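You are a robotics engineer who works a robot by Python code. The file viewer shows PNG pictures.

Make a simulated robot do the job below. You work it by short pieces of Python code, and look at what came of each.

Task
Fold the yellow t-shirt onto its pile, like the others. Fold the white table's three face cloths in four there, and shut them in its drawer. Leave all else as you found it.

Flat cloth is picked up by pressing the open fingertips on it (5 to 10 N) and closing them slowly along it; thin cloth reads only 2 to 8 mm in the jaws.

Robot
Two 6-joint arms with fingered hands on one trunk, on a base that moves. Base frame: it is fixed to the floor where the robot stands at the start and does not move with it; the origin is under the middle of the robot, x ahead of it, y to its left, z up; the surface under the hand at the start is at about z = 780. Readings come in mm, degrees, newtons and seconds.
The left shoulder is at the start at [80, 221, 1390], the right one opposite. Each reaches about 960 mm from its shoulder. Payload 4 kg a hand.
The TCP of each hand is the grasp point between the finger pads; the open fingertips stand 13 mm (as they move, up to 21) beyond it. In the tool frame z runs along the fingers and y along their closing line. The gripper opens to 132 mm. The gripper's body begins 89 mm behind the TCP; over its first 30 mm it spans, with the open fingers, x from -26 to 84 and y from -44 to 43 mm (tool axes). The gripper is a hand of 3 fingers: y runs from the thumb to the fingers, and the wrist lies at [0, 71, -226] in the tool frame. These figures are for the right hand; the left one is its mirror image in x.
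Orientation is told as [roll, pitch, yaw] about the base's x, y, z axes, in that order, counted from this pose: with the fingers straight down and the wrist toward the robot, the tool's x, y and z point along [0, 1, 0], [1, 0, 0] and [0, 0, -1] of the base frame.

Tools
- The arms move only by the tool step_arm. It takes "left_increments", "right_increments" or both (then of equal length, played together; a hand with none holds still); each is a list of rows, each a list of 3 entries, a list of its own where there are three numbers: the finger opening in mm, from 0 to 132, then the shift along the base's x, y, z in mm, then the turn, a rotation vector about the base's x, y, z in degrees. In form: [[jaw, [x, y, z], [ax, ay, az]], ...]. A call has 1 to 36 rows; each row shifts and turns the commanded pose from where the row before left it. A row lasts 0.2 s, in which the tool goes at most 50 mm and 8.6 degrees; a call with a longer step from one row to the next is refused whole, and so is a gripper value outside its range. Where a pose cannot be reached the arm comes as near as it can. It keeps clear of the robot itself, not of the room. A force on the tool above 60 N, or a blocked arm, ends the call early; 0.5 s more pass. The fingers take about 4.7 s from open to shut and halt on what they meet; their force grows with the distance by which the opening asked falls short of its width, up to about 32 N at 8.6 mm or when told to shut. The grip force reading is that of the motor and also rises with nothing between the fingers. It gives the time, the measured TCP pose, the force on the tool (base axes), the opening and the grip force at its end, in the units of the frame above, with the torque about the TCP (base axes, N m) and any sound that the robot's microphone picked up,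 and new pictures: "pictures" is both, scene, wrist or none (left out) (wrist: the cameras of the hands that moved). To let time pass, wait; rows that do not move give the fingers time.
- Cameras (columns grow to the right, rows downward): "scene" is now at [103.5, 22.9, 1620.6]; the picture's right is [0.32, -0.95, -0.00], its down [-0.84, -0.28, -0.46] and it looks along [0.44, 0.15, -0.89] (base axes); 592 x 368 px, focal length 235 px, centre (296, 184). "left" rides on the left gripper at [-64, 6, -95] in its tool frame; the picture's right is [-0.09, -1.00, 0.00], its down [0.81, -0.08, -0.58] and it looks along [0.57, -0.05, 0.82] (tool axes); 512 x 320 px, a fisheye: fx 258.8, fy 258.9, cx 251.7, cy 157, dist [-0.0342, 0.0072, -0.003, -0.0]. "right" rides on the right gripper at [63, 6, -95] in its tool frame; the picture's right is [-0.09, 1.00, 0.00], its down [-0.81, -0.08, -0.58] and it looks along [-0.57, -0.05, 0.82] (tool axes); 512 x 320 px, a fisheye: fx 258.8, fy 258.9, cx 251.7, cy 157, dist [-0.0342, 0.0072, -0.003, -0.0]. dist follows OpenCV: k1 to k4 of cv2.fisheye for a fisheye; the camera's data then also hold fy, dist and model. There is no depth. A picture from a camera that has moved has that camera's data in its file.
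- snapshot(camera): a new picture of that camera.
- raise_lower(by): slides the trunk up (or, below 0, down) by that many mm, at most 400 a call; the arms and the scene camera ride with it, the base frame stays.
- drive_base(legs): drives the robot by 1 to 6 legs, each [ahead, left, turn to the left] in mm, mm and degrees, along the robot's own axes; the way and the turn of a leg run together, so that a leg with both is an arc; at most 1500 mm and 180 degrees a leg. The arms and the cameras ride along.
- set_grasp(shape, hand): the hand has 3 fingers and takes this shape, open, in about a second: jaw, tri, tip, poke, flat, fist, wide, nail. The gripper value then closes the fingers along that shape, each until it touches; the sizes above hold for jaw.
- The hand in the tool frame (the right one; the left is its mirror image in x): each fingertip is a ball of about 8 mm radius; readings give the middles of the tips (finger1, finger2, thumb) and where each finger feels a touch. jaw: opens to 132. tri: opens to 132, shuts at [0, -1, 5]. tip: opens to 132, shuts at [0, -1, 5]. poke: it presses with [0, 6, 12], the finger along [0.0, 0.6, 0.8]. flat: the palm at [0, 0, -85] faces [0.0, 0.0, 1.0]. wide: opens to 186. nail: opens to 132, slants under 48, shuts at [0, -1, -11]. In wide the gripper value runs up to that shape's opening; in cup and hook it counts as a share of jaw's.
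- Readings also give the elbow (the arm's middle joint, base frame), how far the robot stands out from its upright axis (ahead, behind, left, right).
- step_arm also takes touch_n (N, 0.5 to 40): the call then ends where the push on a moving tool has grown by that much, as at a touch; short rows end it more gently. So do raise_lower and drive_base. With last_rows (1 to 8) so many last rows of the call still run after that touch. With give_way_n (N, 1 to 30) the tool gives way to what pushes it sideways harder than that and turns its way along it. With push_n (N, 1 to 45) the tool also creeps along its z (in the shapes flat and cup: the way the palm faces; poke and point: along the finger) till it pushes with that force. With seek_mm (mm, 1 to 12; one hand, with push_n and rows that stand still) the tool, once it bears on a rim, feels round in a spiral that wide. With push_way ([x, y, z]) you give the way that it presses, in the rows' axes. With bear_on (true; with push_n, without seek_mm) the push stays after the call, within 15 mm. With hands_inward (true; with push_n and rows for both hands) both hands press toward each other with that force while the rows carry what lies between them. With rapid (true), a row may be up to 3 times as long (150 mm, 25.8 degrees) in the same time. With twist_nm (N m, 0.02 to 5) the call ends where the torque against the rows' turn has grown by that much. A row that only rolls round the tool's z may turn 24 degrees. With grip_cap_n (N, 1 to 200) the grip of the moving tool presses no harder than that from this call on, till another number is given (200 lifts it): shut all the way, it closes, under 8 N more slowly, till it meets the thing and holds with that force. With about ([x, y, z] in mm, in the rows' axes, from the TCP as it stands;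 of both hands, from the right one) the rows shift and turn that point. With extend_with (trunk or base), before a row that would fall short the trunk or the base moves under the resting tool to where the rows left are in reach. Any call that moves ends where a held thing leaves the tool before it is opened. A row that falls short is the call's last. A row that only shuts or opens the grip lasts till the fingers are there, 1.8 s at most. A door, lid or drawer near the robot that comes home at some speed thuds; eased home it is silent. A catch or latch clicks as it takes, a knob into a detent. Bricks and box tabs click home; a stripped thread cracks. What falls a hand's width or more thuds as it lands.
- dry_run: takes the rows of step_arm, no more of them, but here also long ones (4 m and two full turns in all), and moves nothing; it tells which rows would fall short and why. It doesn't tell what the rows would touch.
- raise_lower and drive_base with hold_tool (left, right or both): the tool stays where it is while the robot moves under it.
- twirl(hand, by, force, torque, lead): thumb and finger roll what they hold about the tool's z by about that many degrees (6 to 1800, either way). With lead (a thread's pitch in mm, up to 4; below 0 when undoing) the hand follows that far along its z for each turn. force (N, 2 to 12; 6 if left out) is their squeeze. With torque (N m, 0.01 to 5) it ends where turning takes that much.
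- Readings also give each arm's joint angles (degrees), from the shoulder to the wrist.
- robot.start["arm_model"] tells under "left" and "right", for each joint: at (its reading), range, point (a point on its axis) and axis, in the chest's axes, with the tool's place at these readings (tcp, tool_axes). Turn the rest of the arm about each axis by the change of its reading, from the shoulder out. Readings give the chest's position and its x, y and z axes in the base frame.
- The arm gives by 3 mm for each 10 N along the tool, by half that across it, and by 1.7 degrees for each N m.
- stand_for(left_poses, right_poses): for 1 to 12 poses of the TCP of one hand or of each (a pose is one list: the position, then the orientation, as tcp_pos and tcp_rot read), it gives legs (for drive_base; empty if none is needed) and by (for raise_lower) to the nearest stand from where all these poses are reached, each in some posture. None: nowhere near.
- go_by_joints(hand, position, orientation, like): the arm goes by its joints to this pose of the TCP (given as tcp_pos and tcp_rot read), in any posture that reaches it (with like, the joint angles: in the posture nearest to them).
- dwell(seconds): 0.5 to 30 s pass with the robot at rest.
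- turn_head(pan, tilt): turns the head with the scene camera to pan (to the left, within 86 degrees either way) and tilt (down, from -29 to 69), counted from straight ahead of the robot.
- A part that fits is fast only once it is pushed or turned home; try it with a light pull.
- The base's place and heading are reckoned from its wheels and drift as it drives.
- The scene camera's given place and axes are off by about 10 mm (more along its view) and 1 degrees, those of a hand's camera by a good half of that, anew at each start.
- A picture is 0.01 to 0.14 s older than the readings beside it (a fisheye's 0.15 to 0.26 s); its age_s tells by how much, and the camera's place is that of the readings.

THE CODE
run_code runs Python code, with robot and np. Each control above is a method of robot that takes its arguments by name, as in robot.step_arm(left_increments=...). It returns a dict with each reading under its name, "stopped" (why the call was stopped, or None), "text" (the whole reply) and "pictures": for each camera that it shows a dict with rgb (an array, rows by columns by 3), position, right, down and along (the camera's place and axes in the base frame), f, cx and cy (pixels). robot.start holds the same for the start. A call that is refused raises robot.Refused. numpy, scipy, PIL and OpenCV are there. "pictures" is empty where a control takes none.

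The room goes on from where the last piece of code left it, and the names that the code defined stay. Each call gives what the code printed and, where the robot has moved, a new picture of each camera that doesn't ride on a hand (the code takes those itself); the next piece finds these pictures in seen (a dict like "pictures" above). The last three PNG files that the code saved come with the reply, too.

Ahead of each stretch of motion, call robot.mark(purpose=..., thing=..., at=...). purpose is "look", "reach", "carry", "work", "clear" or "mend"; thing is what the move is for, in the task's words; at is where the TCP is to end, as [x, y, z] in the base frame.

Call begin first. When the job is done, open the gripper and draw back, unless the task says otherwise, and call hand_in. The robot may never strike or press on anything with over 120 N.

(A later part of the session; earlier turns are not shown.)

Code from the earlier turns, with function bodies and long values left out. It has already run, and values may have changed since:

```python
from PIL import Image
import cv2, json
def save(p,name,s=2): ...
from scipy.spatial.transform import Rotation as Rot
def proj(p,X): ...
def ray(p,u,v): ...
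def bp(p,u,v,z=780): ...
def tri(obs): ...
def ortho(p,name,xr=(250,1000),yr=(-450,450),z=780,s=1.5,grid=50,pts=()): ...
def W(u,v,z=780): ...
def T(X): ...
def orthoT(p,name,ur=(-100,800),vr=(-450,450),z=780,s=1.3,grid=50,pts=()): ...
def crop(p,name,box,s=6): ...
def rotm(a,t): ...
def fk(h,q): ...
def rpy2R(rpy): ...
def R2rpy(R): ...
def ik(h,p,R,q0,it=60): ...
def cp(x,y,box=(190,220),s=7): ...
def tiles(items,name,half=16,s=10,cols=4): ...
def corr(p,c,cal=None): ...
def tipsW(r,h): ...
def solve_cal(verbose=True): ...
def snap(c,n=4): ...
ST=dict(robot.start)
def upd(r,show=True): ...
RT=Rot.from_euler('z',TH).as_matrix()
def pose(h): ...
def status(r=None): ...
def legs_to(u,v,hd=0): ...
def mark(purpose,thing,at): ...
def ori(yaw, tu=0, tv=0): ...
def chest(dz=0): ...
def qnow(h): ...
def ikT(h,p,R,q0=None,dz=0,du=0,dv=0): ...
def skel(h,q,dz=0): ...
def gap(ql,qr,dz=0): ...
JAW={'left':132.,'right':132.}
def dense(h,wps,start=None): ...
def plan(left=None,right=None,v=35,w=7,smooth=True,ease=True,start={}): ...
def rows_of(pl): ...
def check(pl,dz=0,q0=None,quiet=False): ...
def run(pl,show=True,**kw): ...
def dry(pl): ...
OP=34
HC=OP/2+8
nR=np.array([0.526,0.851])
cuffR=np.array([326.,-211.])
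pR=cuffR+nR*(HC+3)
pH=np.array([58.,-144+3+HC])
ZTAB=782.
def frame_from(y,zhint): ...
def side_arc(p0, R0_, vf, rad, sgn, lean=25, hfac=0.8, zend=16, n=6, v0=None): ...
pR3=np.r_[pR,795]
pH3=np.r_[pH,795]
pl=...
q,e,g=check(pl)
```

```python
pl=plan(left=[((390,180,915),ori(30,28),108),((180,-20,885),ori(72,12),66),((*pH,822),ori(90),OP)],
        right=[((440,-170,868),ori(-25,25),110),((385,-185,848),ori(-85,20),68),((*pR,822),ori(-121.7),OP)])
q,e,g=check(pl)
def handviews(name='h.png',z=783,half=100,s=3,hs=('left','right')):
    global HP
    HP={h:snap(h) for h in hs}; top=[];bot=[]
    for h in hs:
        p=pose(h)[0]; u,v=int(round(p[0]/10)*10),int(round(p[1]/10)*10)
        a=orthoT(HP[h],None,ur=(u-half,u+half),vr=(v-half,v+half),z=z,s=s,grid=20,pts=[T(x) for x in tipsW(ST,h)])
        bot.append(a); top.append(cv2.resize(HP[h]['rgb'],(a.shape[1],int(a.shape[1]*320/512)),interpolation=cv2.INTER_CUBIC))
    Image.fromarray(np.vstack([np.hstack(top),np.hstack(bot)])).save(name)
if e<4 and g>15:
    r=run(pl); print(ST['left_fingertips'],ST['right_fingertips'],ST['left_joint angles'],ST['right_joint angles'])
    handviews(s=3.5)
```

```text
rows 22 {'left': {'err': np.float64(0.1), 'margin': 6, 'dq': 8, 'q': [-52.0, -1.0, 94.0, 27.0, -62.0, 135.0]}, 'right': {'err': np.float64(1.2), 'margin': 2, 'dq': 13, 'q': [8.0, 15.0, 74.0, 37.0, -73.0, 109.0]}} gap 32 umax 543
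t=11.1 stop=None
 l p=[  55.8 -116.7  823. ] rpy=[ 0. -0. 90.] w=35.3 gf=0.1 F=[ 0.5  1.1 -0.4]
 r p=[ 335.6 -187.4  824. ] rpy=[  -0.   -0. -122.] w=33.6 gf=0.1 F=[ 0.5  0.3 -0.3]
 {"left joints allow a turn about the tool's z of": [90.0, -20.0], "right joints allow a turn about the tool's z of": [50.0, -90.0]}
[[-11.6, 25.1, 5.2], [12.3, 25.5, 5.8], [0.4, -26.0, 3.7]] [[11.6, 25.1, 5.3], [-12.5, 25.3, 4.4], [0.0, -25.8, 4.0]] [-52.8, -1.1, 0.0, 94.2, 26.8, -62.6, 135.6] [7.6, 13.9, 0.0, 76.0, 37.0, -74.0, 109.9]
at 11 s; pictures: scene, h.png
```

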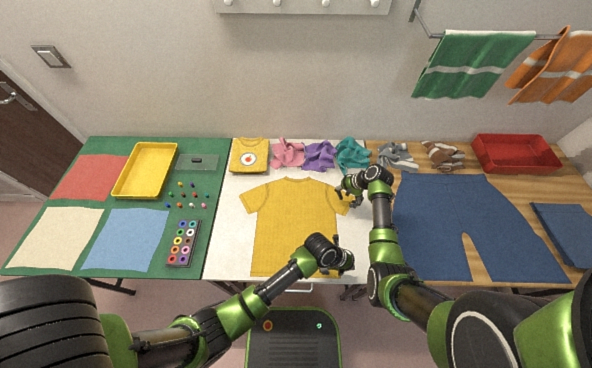

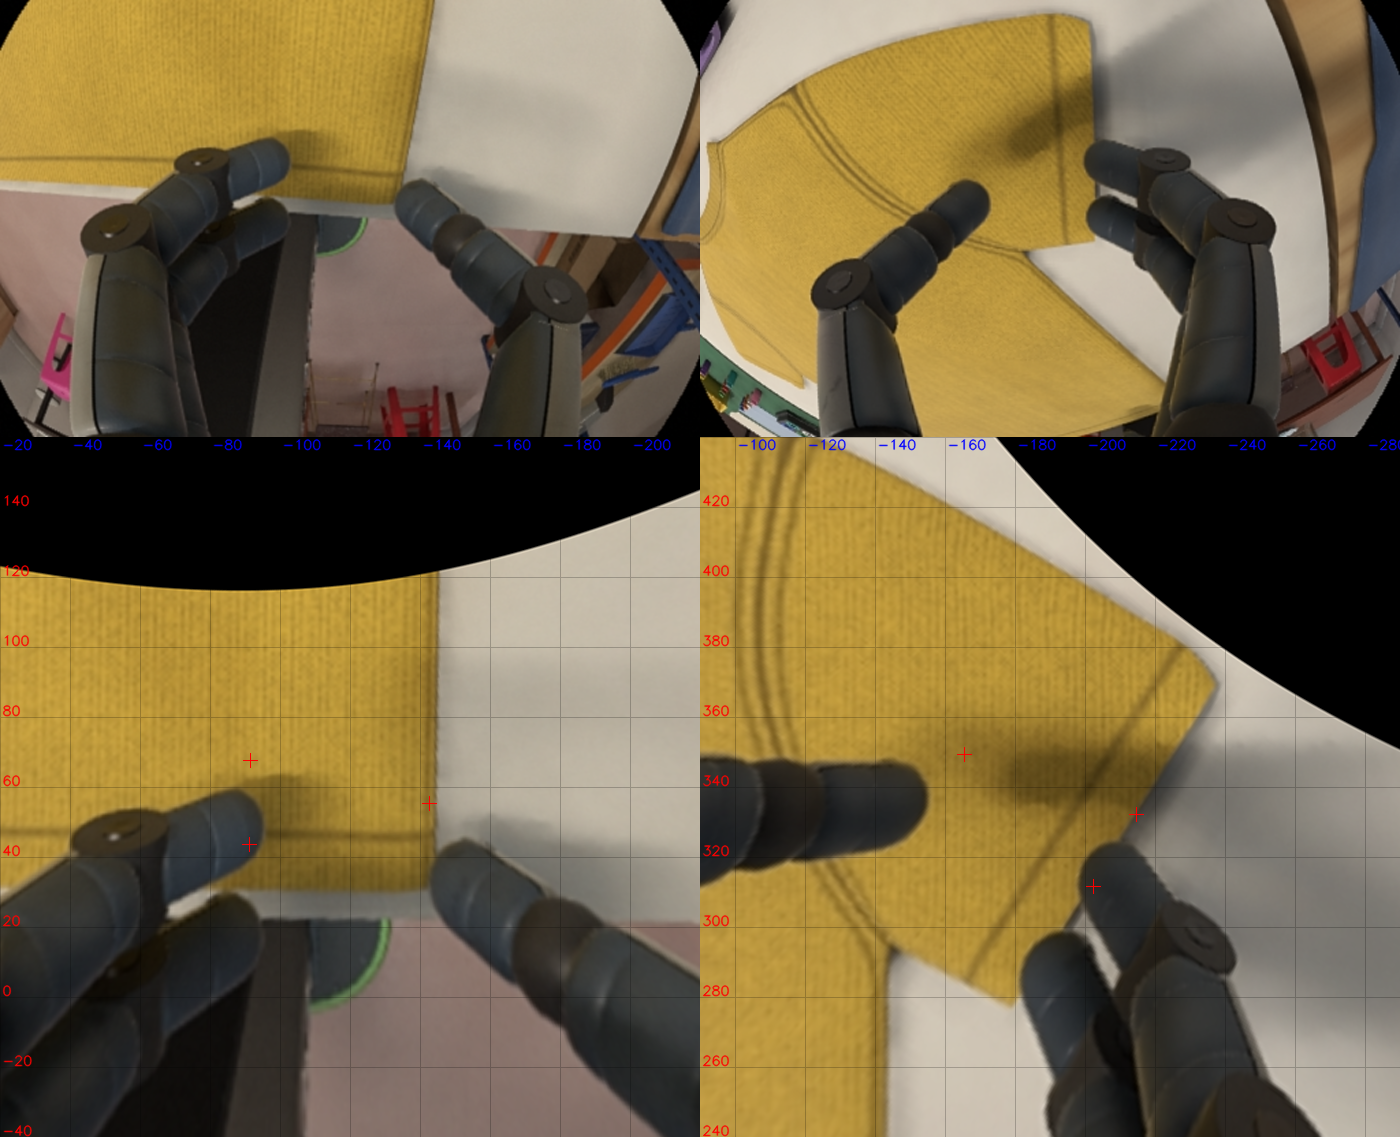

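```python
def d2W(d): return (RT@np.array(d,float)).tolist()
def rowsT(h,lst): return [[float(j),d2W(d),d2W(a)] for j,d,a in lst]
Z3=[0,0,0]
mark('reach','yellow t-shirt',(*pR,796))
pl=plan(left=[((56,-114.5,803),ori(90),OP)],right=[((339,-184,803),ori(-121.7),OP)],v=10,ease=False)
run(pl,show=False)
r=upd(robot.step_arm(left_increments=rowsT('left',[(OP,[0,0,-3],Z3)]*5),right_increments=rowsT('right',[(OP,[0,0,-3],Z3)]*5),touch_n=3))
r=upd(robot.step_arm(left_increments=rowsT('left',[(OP,Z3,Z3)]*4),right_increments=rowsT('right',[(OP,Z3,Z3)]*4),push_n=7))
print(r['text'][:1500])
handviews(s=3.5)
```

```text
t=13.9 stop=stopped in row 5 (left hand): the force on the tool changed by as much as was asked; the commanded pose now lies on the row's line, as far along as the tool got
 l p=[  56.5 -113.7  796.6] rpy=[-0. -0. 90.] w=33.6 gf=0.0 F=[0.3 0.6 1.3]
 r p=[ 339.7 -184.3  796.5] rpy=[  -0.   -0. -122.] w=33.9 gf=0.0 F=[-0.2  0.5  1.2]
 {"left joints allow a turn about the tool's z of": [100.0, -20.0], "right joints allow a turn about the tool's z of": [50.0, -290.0], 'stopped in row 5 (left hand)': "the force on the tool changed by as much as was asked; the commanded pose now lies on the row's line, as far along as the tool got"}
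t=15.0 stop=None
 l p=[  56.4 -113.7  795.7] rpy=[-0. -0. 90.] w=34.6 gf=0.0 F=[1.  0.9 7. ]
 r p=[ 339.5 -184.3  795.8] rpy=[   0.   -0. -122.] w=34.6 gf=0.2 F=[-0.3 -0.5  6.5]
 {'left_mean force': [1.05, 0.98, 4.63], 'right_mean force': [-0.27, -0.39, 4.39], "left joints allow a turn about the tool's z of": [100.0, -20.0], "right joints allow a turn about the tool's z of": [50.0, -290.0]}
time_s: 15.0
left_tcp_pos: [373.4, 2.3, 795.7]
left_tcp_rot: [-0.3, -0.3, 71.8]
left_ft_force: [1.2, 0.5, 7.0]
left_mean force: [1.05, 0.98, 4.63]
left_moment: [-0.01, 0.05, 0.01]
left_grip_width: 34.6
left_grip_force: 0.0
left_shape: jaw
left_fingertips: [[-11.6, 25.1, 5.2], [12.3, 25.5, 5.8], [0.4, -26.0, 3.7]]
left_joint angles: [-52.8, -1.0, 0.0, 89.5, 27.3, -58.2, 133.7]
left_elbow: [278.0, 390.0, 1069.0]
right_tcp_pos: [619.5, -154.5, 795.8]
right_tcp_rot: [0.0, -0.3, -140.3]
right_ft_force: [-0.5, -0.4, 6.5]
right_mean force: [-0.27, -0.39, 4.39]
right_moment: [-0.01, 0.05, 0.0]
right_grip_width: 34.6
right_grip_force: 0.2
right_shape: jaw
right_fingertips: [[11.6, 25.1, 5.3], [-12.5, 25.3, 4.4], [0.0, -25.8, 4.0]]
right_joint angles: [7.1, 15.5, 0.0, 69.0, 38.0, -69.4, 106.7]
right_elbow: [259.0, -58.0, 1093.0]
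left joints allow a turn about the tool's z of: [100.0, -20.0]
right joints allow a turn about the tool's z of: [50.0, -290.0]
trunk travel left (down, up): [-697.0, 143.0]
robot x, y, heading: [126.3, 236.1, -17.4]
stands out: [670.0, 290.0, 320.0, 340.0]
chest position: [125.8, 232.3, 1444.6]
chest axes: [[0.9539, -0.3002, -0.001], [0.3002, 0.9539, 0.0003], [0.0008, -0.0006, 1.0]]
head pan, tilt: [0.0, 58.0]
at 15 s; pictures: scene, h.png
```

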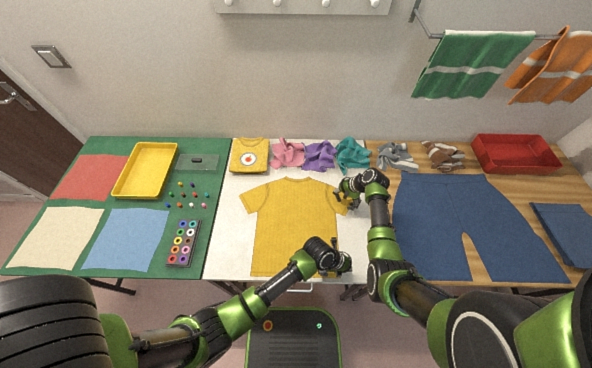

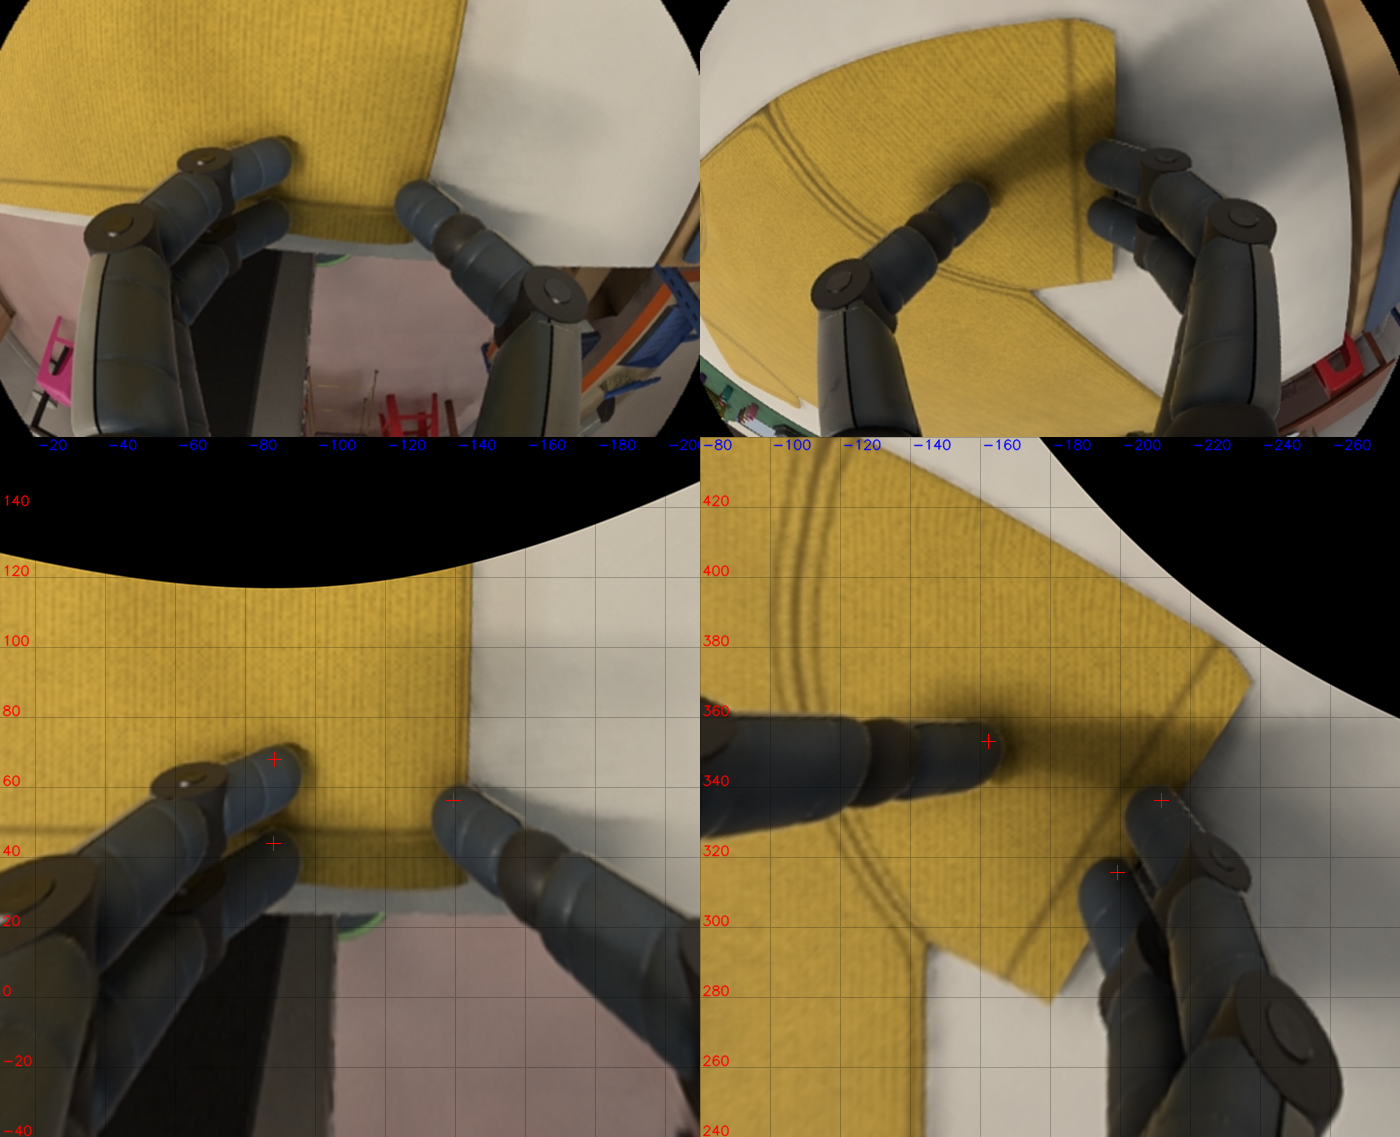

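```python
def level_rot(h):
    t=np.array(ST[h+'_fingertips']); p,R=pose(h); X=t@R.T
    f=X[:2].mean(0); d=f-X[2]; ang=np.degrees(np.arctan2(d[2],np.hypot(d[0],d[1])))
    ax=np.cross([0,0,1],d/np.linalg.norm(d)); return ax*ang
def close_rows(h,op,shift,step=4,lev=True):
    js=list(np.arange(op-step,3,-step))+[0,0,0]
    rows=[(op,Z3,level_rot(h) if lev else Z3)]; prev=op
    for j in js:
        fr=(max(prev,6)-max(j,6))/(op-6); rows.append((j,np.r_[np.array(shift)*fr,0],Z3)); prev=j
    return rowsT(h,rows)
print(level_rot('left'),level_rot('right'))
mark('work','yellow t-shirt',(*pR,796))
r=upd(robot.step_arm(left_increments=close_rows('left',OP,[0,12]),right_increments=close_rows('right',OP,nR*12),push_n=7))
JAW['left']=JAW['right']=0
print(ST['left_fingertips'],ST['right_fingertips'])
def hv(name='h.png',hs=('left','right'),s=1.6):
    global HP
    HP={h:snap(h) for h in hs}
    Image.fromarray(np.hstack([cv2.resize(HP[h]['rgb'],None,fx=s,fy=s,interpolation=cv2.INTER_CUBIC) for h in hs])).save(name)
hv()
```

```text
[ 1.70845841  0.00696683 -0.        ] [-0.55342104  0.34993263 -0.        ]
t=17.3 stop=None
 l p=[  57.  -103.3  792.8] rpy=[-0. -2. 90.] w=10.8 gf=32.2 F=[ 0.7 -1.2  6.2]
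 r p=[ 346.4 -174.5  792.6] rpy=[   0.   -1. -122.] w=10.1 gf=32.1 F=[-1.5 -1.3  7.1]
 {'left_mean force': [-0.02, -1.38, 6.73], 'right_mean force': [-1.63, -0.9, 7.66], "left joints allow a turn about the tool's z of": [100.0, -20.0], "right joints allow a turn about the tool's z of": [50.0, -100.0]}
[[-11.7, 7.1, 2.3], [12.1, 7.8, 1.7], [0.1, -4.9, -0.7]] [[12.6, 5.8, 1.7], [-12.6, 7.1, 1.9], [-0.4, -4.2, -0.5]]
at 19 s; pictures: scene, h.png
```

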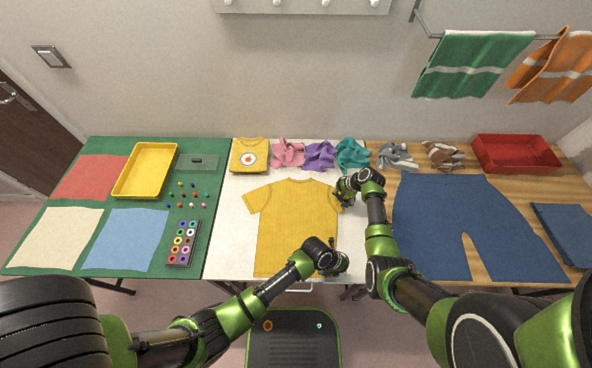

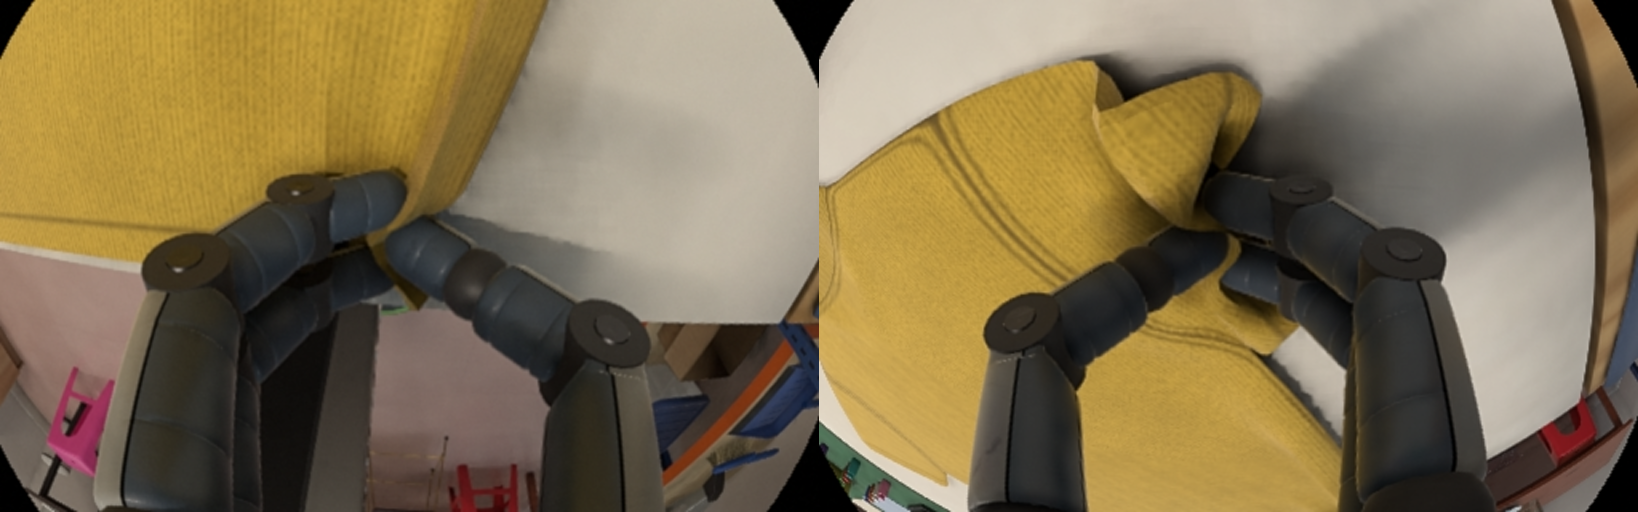

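```python
S=snap('scene',8); orthoT(S,'o.png',ur=(-20,560),vr=(-330,380),z=783,s=1.8)
r=robot.snapshot(camera='scene'); print({k:r[k] for k in r if k not in('pictures',)})
```

```text
{'stopped': None, 'text': 'taken', 'taken': ''}
at 21 s; pictures: o.png
```

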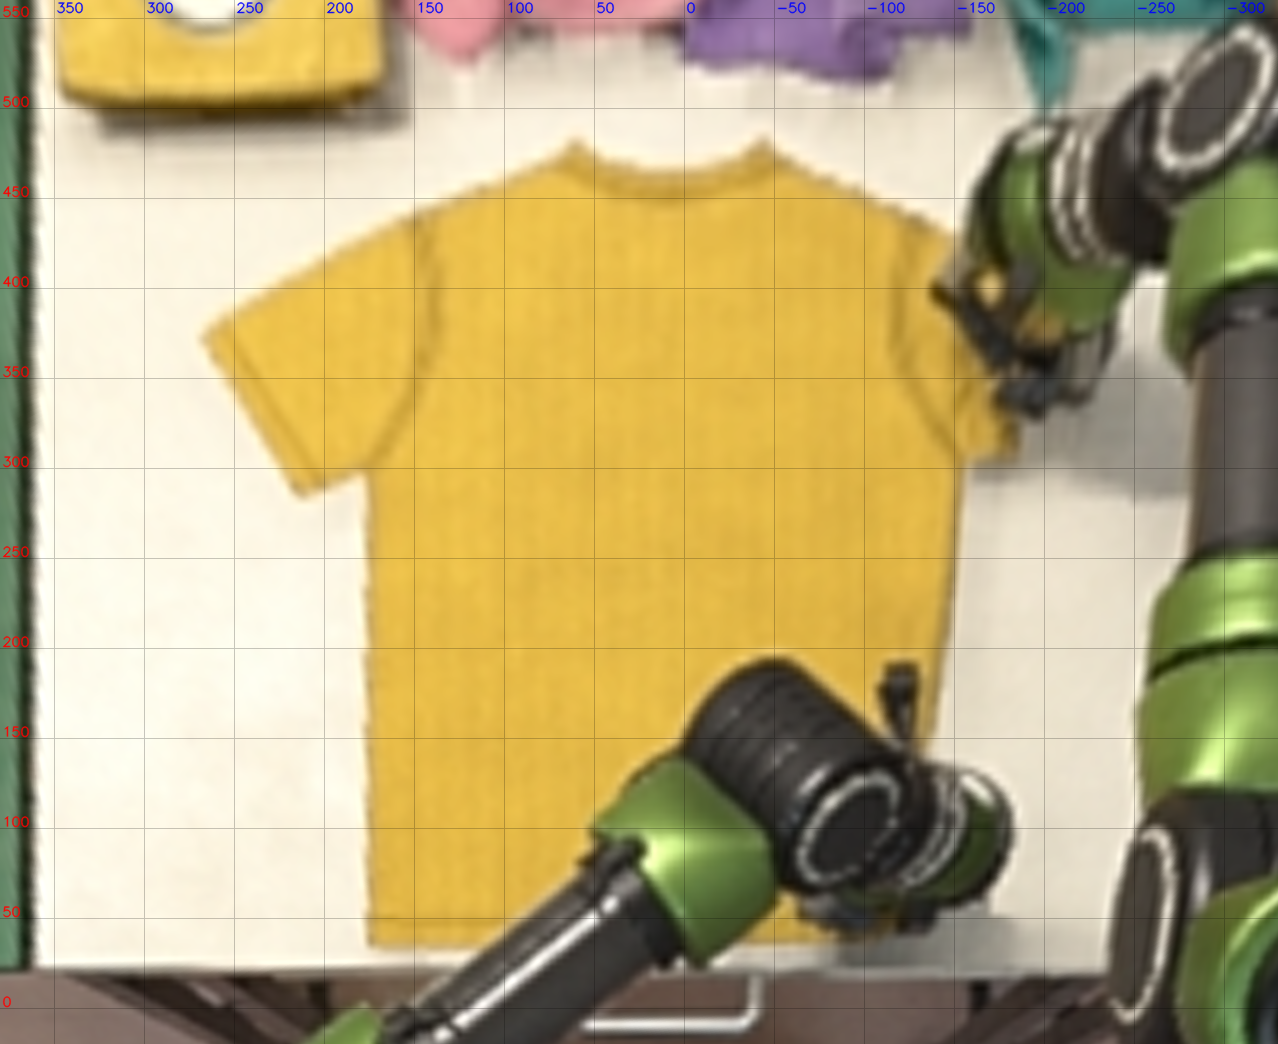

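```python
ZTAB=781.
pl_,Rl=pose('left'); pr_,Rr_=pose('right')
wl=side_arc(pl_,ori(90),-76,32,1,lean=22,hfac=1.0,zend=22); wr=side_arc(pr_,ori(-121.7),-76,102,1,lean=22,hfac=0.8,zend=24)
for a,b in zip(wl,wr): print(a[0].round(),b[0].round())
pl=plan(left=wl[:5],right=wr[:5],v=15,w=5)
q,e,g=check(pl)
mark('work','yellow t-shirt',wr[-1][0])
if e<3 and g>10:
    r=run(pl); hv()
    S=snap('scene',6); orthoT(S,'o.png',ur=(-20,560),vr=(-330,380),z=783,s=1.6)
```

```text
[  57. -100.  812.] [ 345. -161.  838.]
[ 57. -90. 825.] [ 344. -125.  869.]
[ 57. -75. 832.] [344. -75. 882.]
[ 57. -60. 830.] [344. -25. 875.]
[ 57. -48. 821.] [345.  13. 848.]
[ 57. -42. 808.] [345.  28. 810.]
rows 19 {'left': {'err': np.float64(0.3), 'margin': 39, 'dq': 3, 'q': [-36.0, -14.0, 101.0, 53.0, -60.0, 108.0]}, 'right': {'err': np.float64(0.2), 'margin': 34, 'dq': 6, 'q': [-20.0, 18.0, 74.0, 25.0, -81.0, 78.0]}} gap 28 umax 419
t=25.8 stop=None
 l p=[ 56.3 -46.3 817.3] rpy=[ 0. 17. 90.] w=9.1 gf=31.5 F=[ 0.9  0.9 -0.1]
 r p=[343.4  13.5 845.1] rpy=[ 16. -16. -66.] w=7.7 gf=32.3 F=[-0.2  0.  -0.8]
 {"left joints allow a turn about the tool's z of": [90.0, -40.0], "right joints allow a turn about the tool's z of": [80.0, -200.0]}
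at 26 s; pictures: scene, h.png, o.png
```

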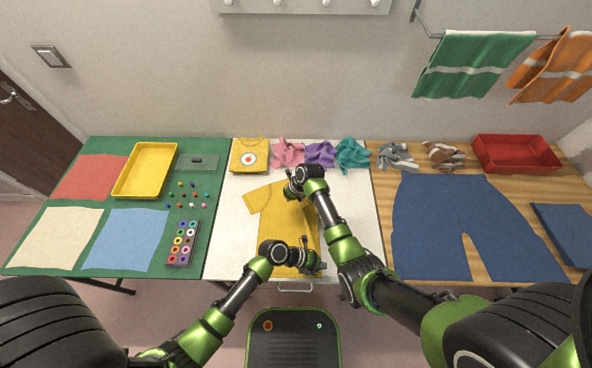

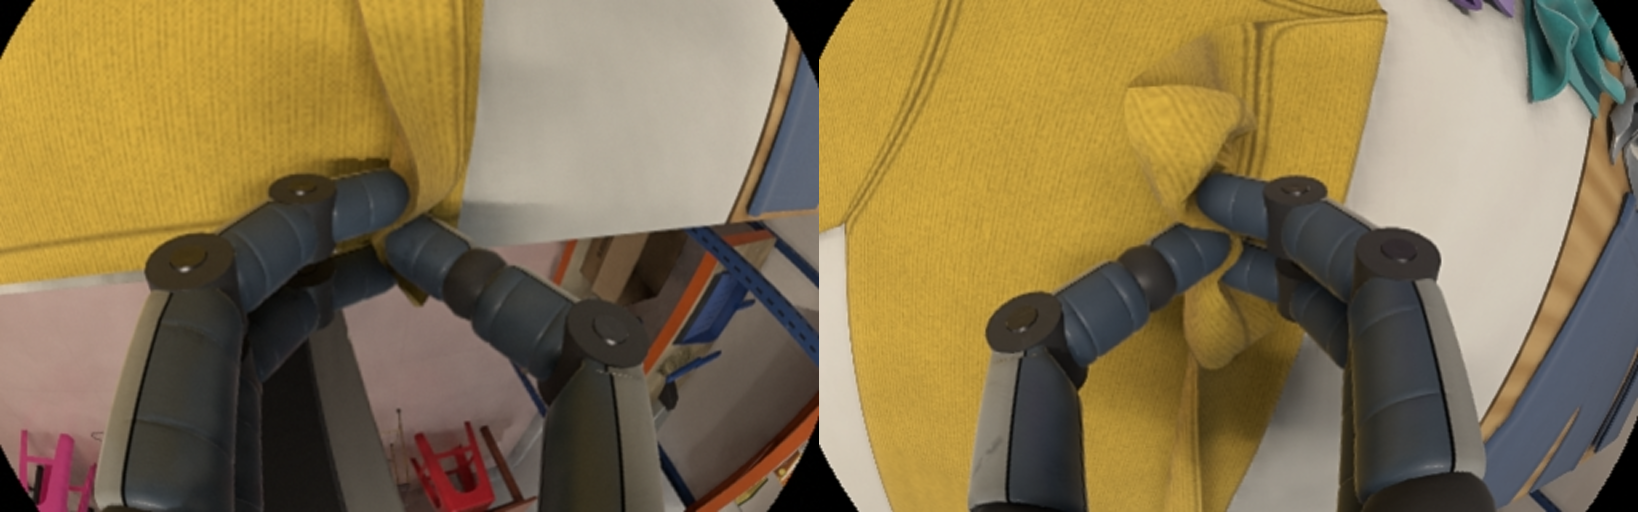

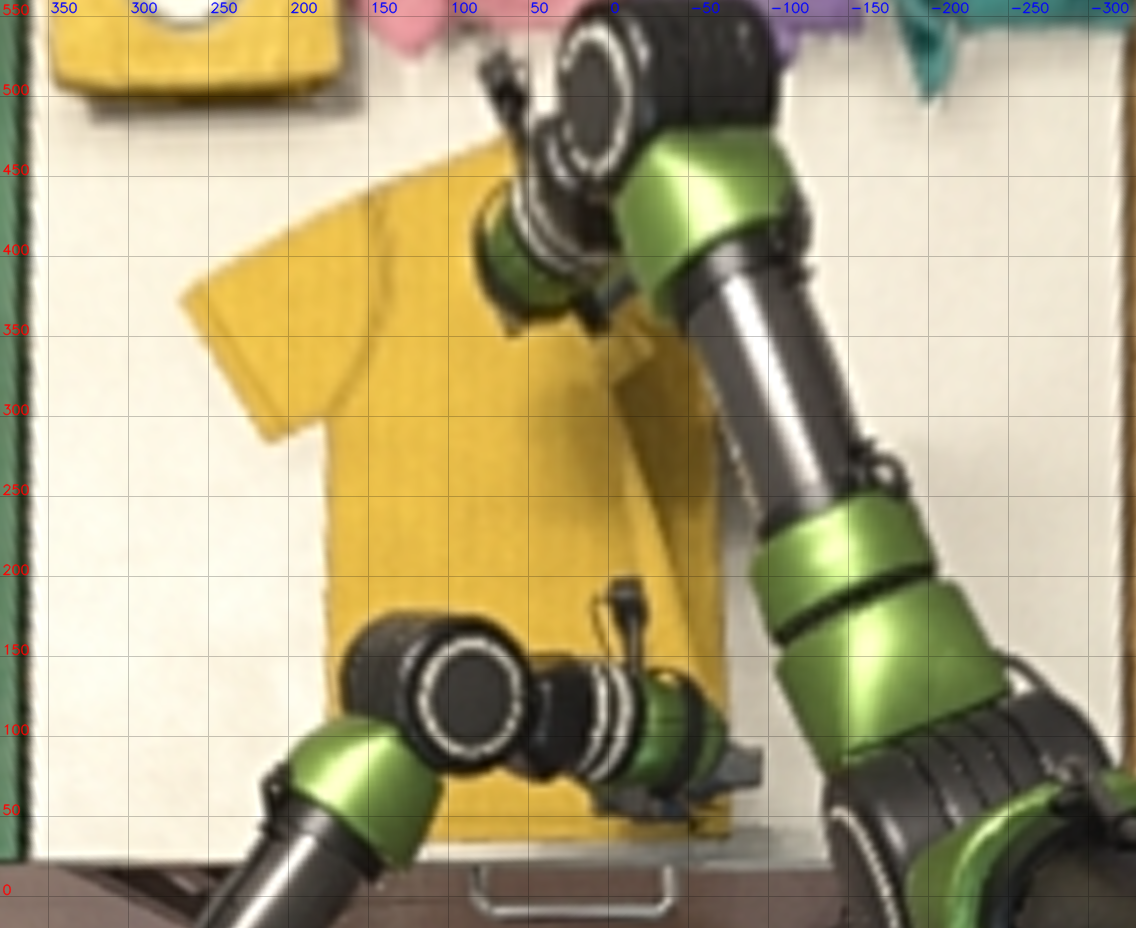

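```python
a=orthoT(HP['left'],None,ur=(0,200),vr=(-130,70),z=785,s=3.5,grid=20); b=orthoT(HP['right'],None,ur=(200,500),vr=(-150,150),z=785,s=3.5*2/3,grid=20)
Image.fromarray(np.hstack([a,b[:a.shape[0]]])).save('h.png')
save(HP['right'],'r.png',3); crop(S,'c.png',(260,180,350,290),9)
```

```text
at 26 s; pictures: h.png, r.png, c.png
```

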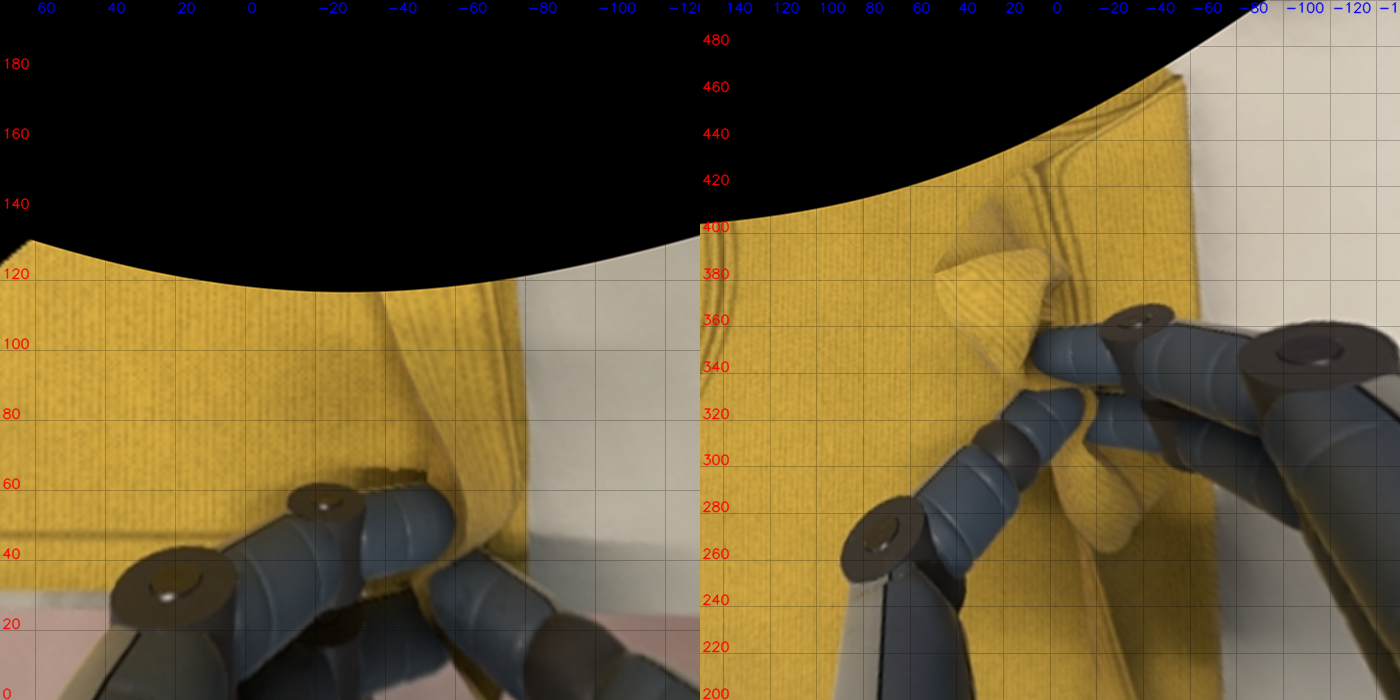

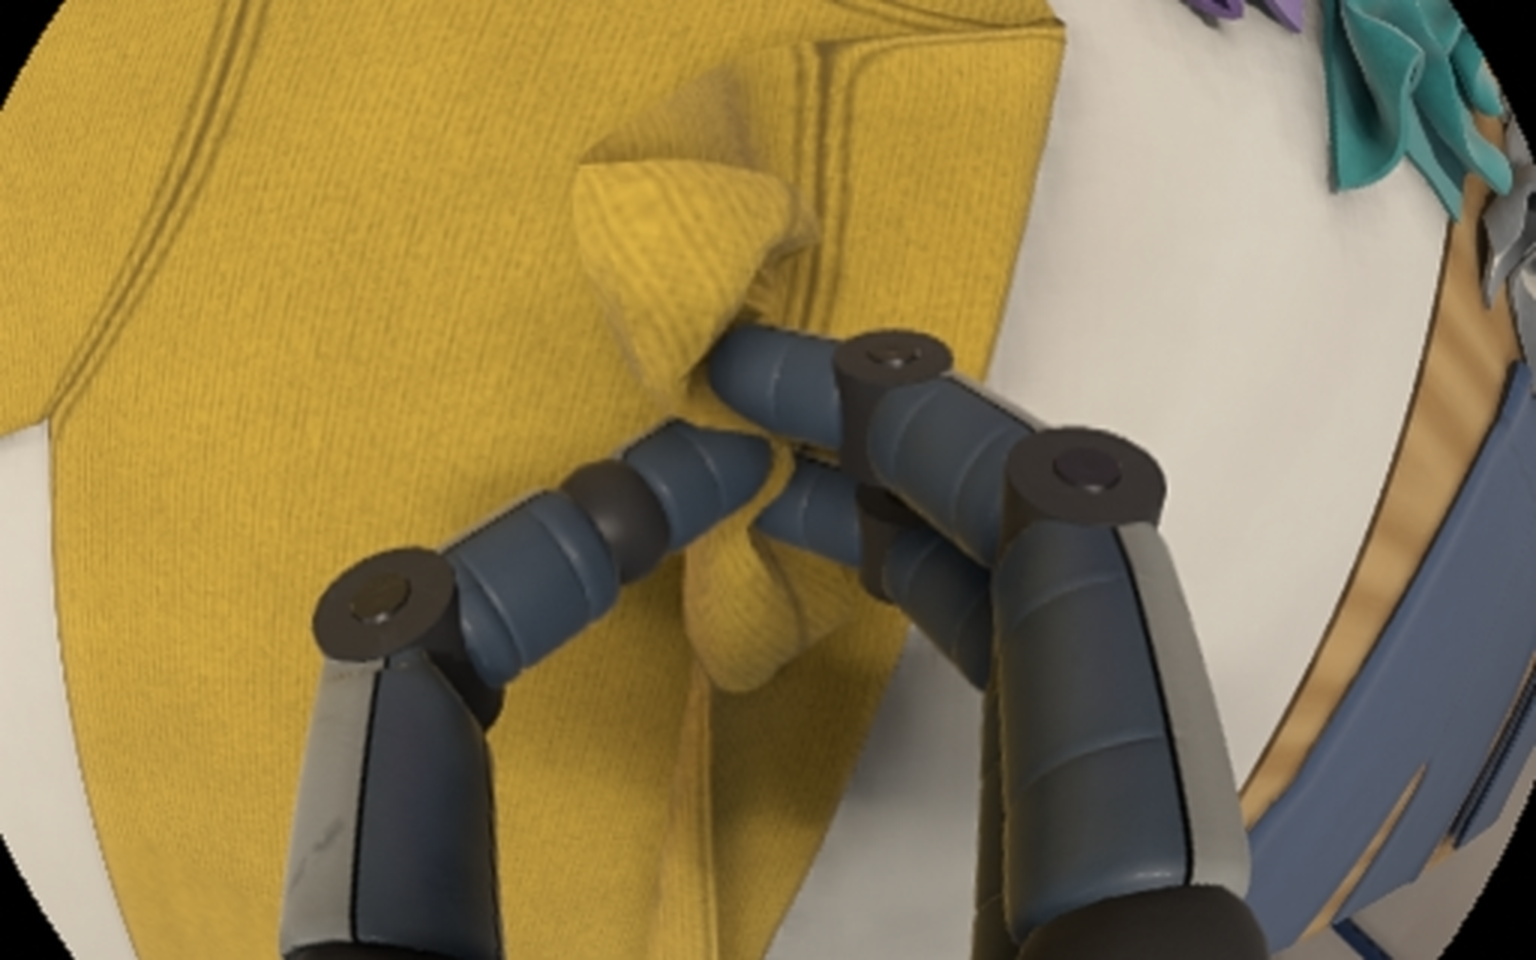

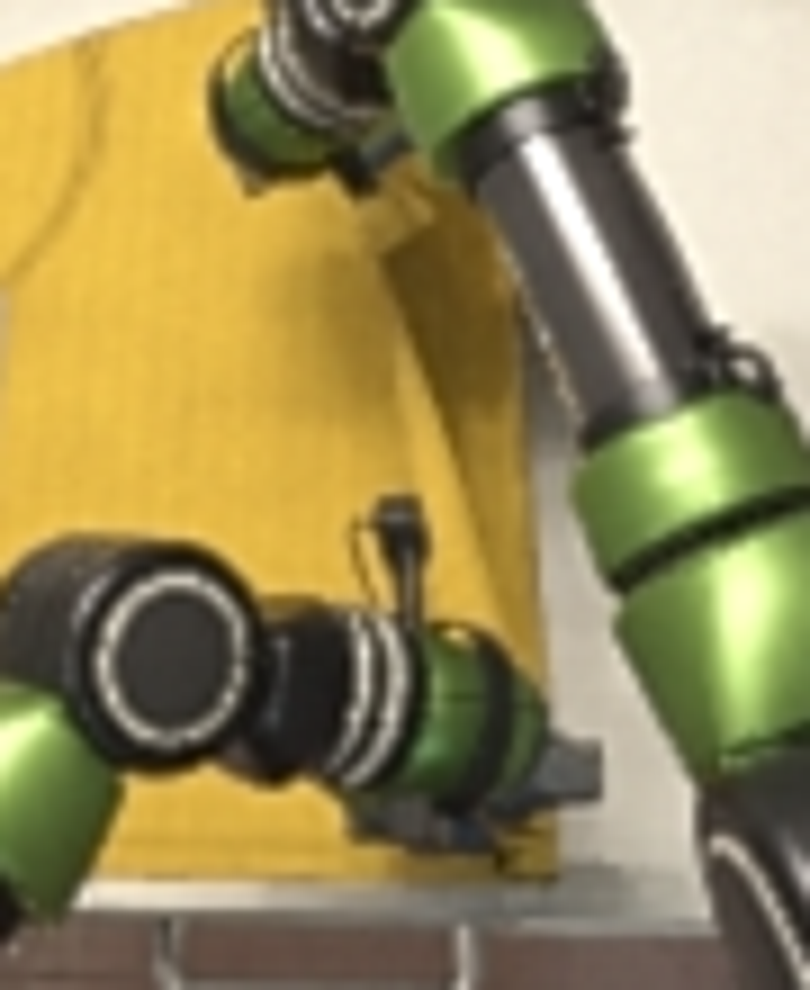

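```python
pl=plan(left=[((57,-39,805),wl[-1][1])],right=[((349,1,810),wr[-1][1])],v=8,w=4)
q,e,g=check(pl)
r=run(pl); hv()
def hortho(specs,name='o.png',z=785):
    ims=[orthoT(HP[h],None,ur=ur,vr=vr,z=z,s=700/(ur[1]-ur[0]),grid=20) for h,ur,vr in specs]
    H=min(i.shape[0] for i in ims); Image.fromarray(np.hstack([i[:H] for i in ims])).save(name)
hortho([('left',(0,200),(-130,70)),('right',(200,500),(-150,150))])
```

```text
rows 7 {'left': {'err': np.float64(0.2), 'margin': 47, 'dq': 2, 'q': [-31.0, -15.0, 97.0, 62.0, -60.0, 97.0]}, 'right': {'err': np.float64(0.2), 'margin': 31, 'dq': 5, 'q': [-21.0, 30.0, 50.0, 18.0, -84.0, 78.0]}} gap 47 umax 410
t=28.1 stop=None
 l p=[ 56.7 -38.5 805.3] rpy=[-0. 22. 90.] w=9.1 gf=32.1 F=[ 0.9  1.6 -0.4]
 r p=[349.6   1.3 809.7] rpy=[  0. -22. -58.] w=7.7 gf=31.5 F=[-0.6  0.1 -0.7]
 {"left joints allow a turn about the tool's z of": [120.0, -40.0], "right joints allow a turn about the tool's z of": [80.0, -40.0]}
at 28 s; pictures: scene, h.png, o.png
```

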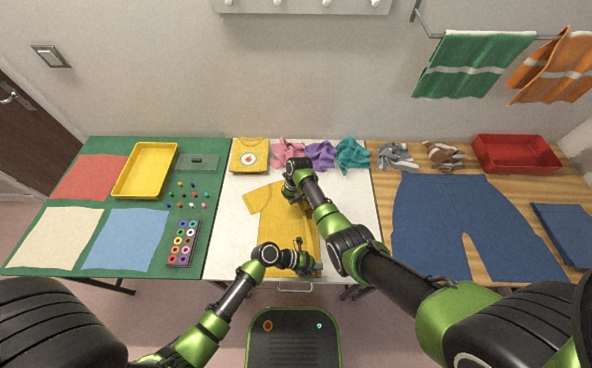

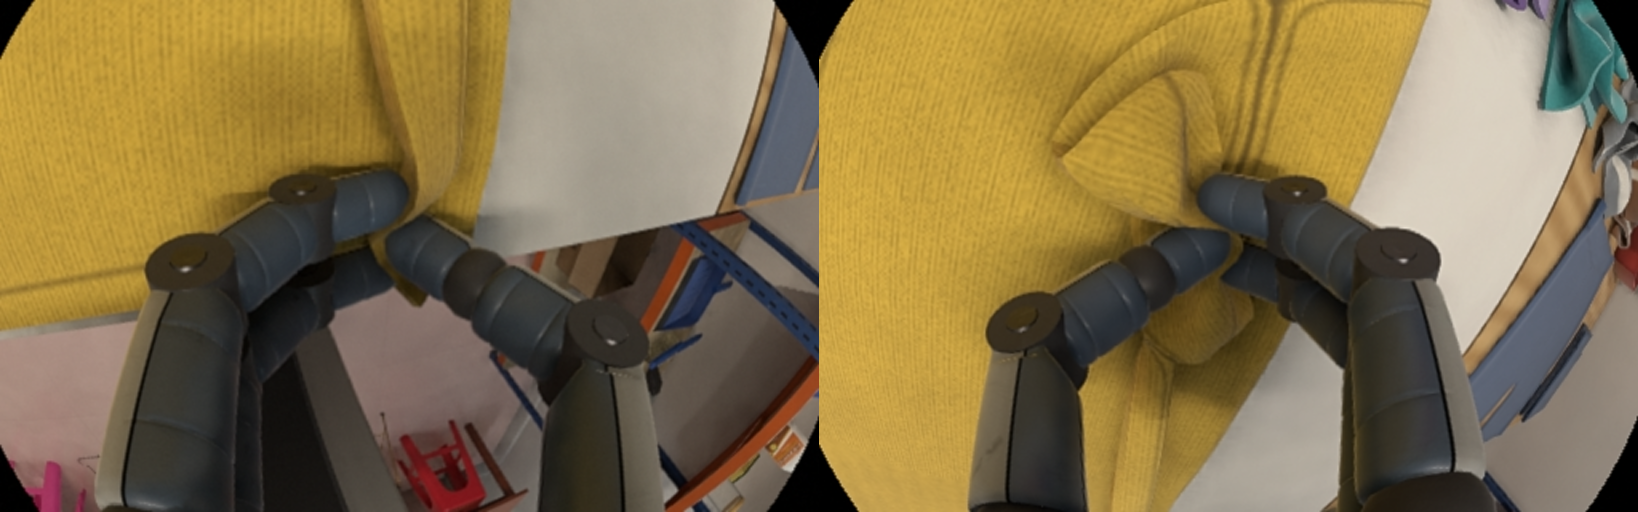

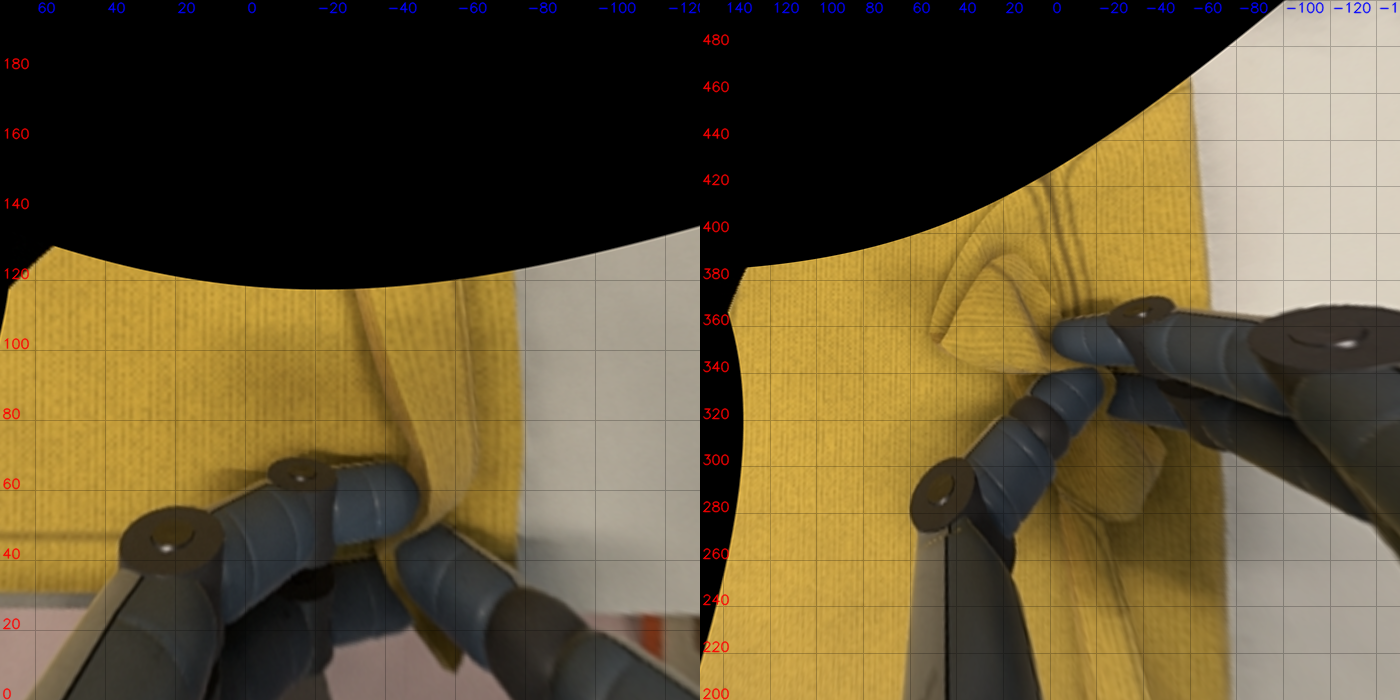

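```python
mark('clear','yellow t-shirt',(335,70,860))
pl=plan(left=[((57,-30,804),ori(90,0,-15),22),((57,15,802),ori(90,0,-5),30),((57,45,850),ori(90),OP)],
        right=[((347,9,807),ori(-58,0,-15),22),((330,62,802),ori(-64,0,-5),30),((322,95,850),ori(-75,8),OP)],v=12,w=4)
q,e,g=check(pl)
if e<3 and g>10:
    r=run(pl); hv()
    S=snap('scene',6); orthoT(S,'o.png',ur=(-20,560),vr=(-330,380),z=783,s=1.6)
```

```text
rows 16 {'left': {'err': np.float64(0.3), 'margin': 34, 'dq': 3, 'q': [-31.0, -17.0, 113.0, 35.0, -77.0, 117.0]}, 'right': {'err': np.float64(0.3), 'margin': 24, 'dq': 8, 'q': [-24.0, 24.0, 66.0, 37.0, -78.0, 93.0]}} gap 45 umax 436
t=31.9 stop=None
 l p=[ 56.5  44.9 849.2] rpy=[ 0.  0. 90.] w=32.5 gf=0.1 F=[ 0.1  0.4 -0.7]
 r p=[321.7  94.5 849.7] rpy=[  7.  -2. -75.] w=32.5 gf=0.1 F=[0.5 0.1 0. ]
 {"left joints allow a turn about the tool's z of": [60.0, -40.0], "right joints allow a turn about the tool's z of": [60.0, -200.0]}
at 32 s; pictures: scene, h.png, o.png
```

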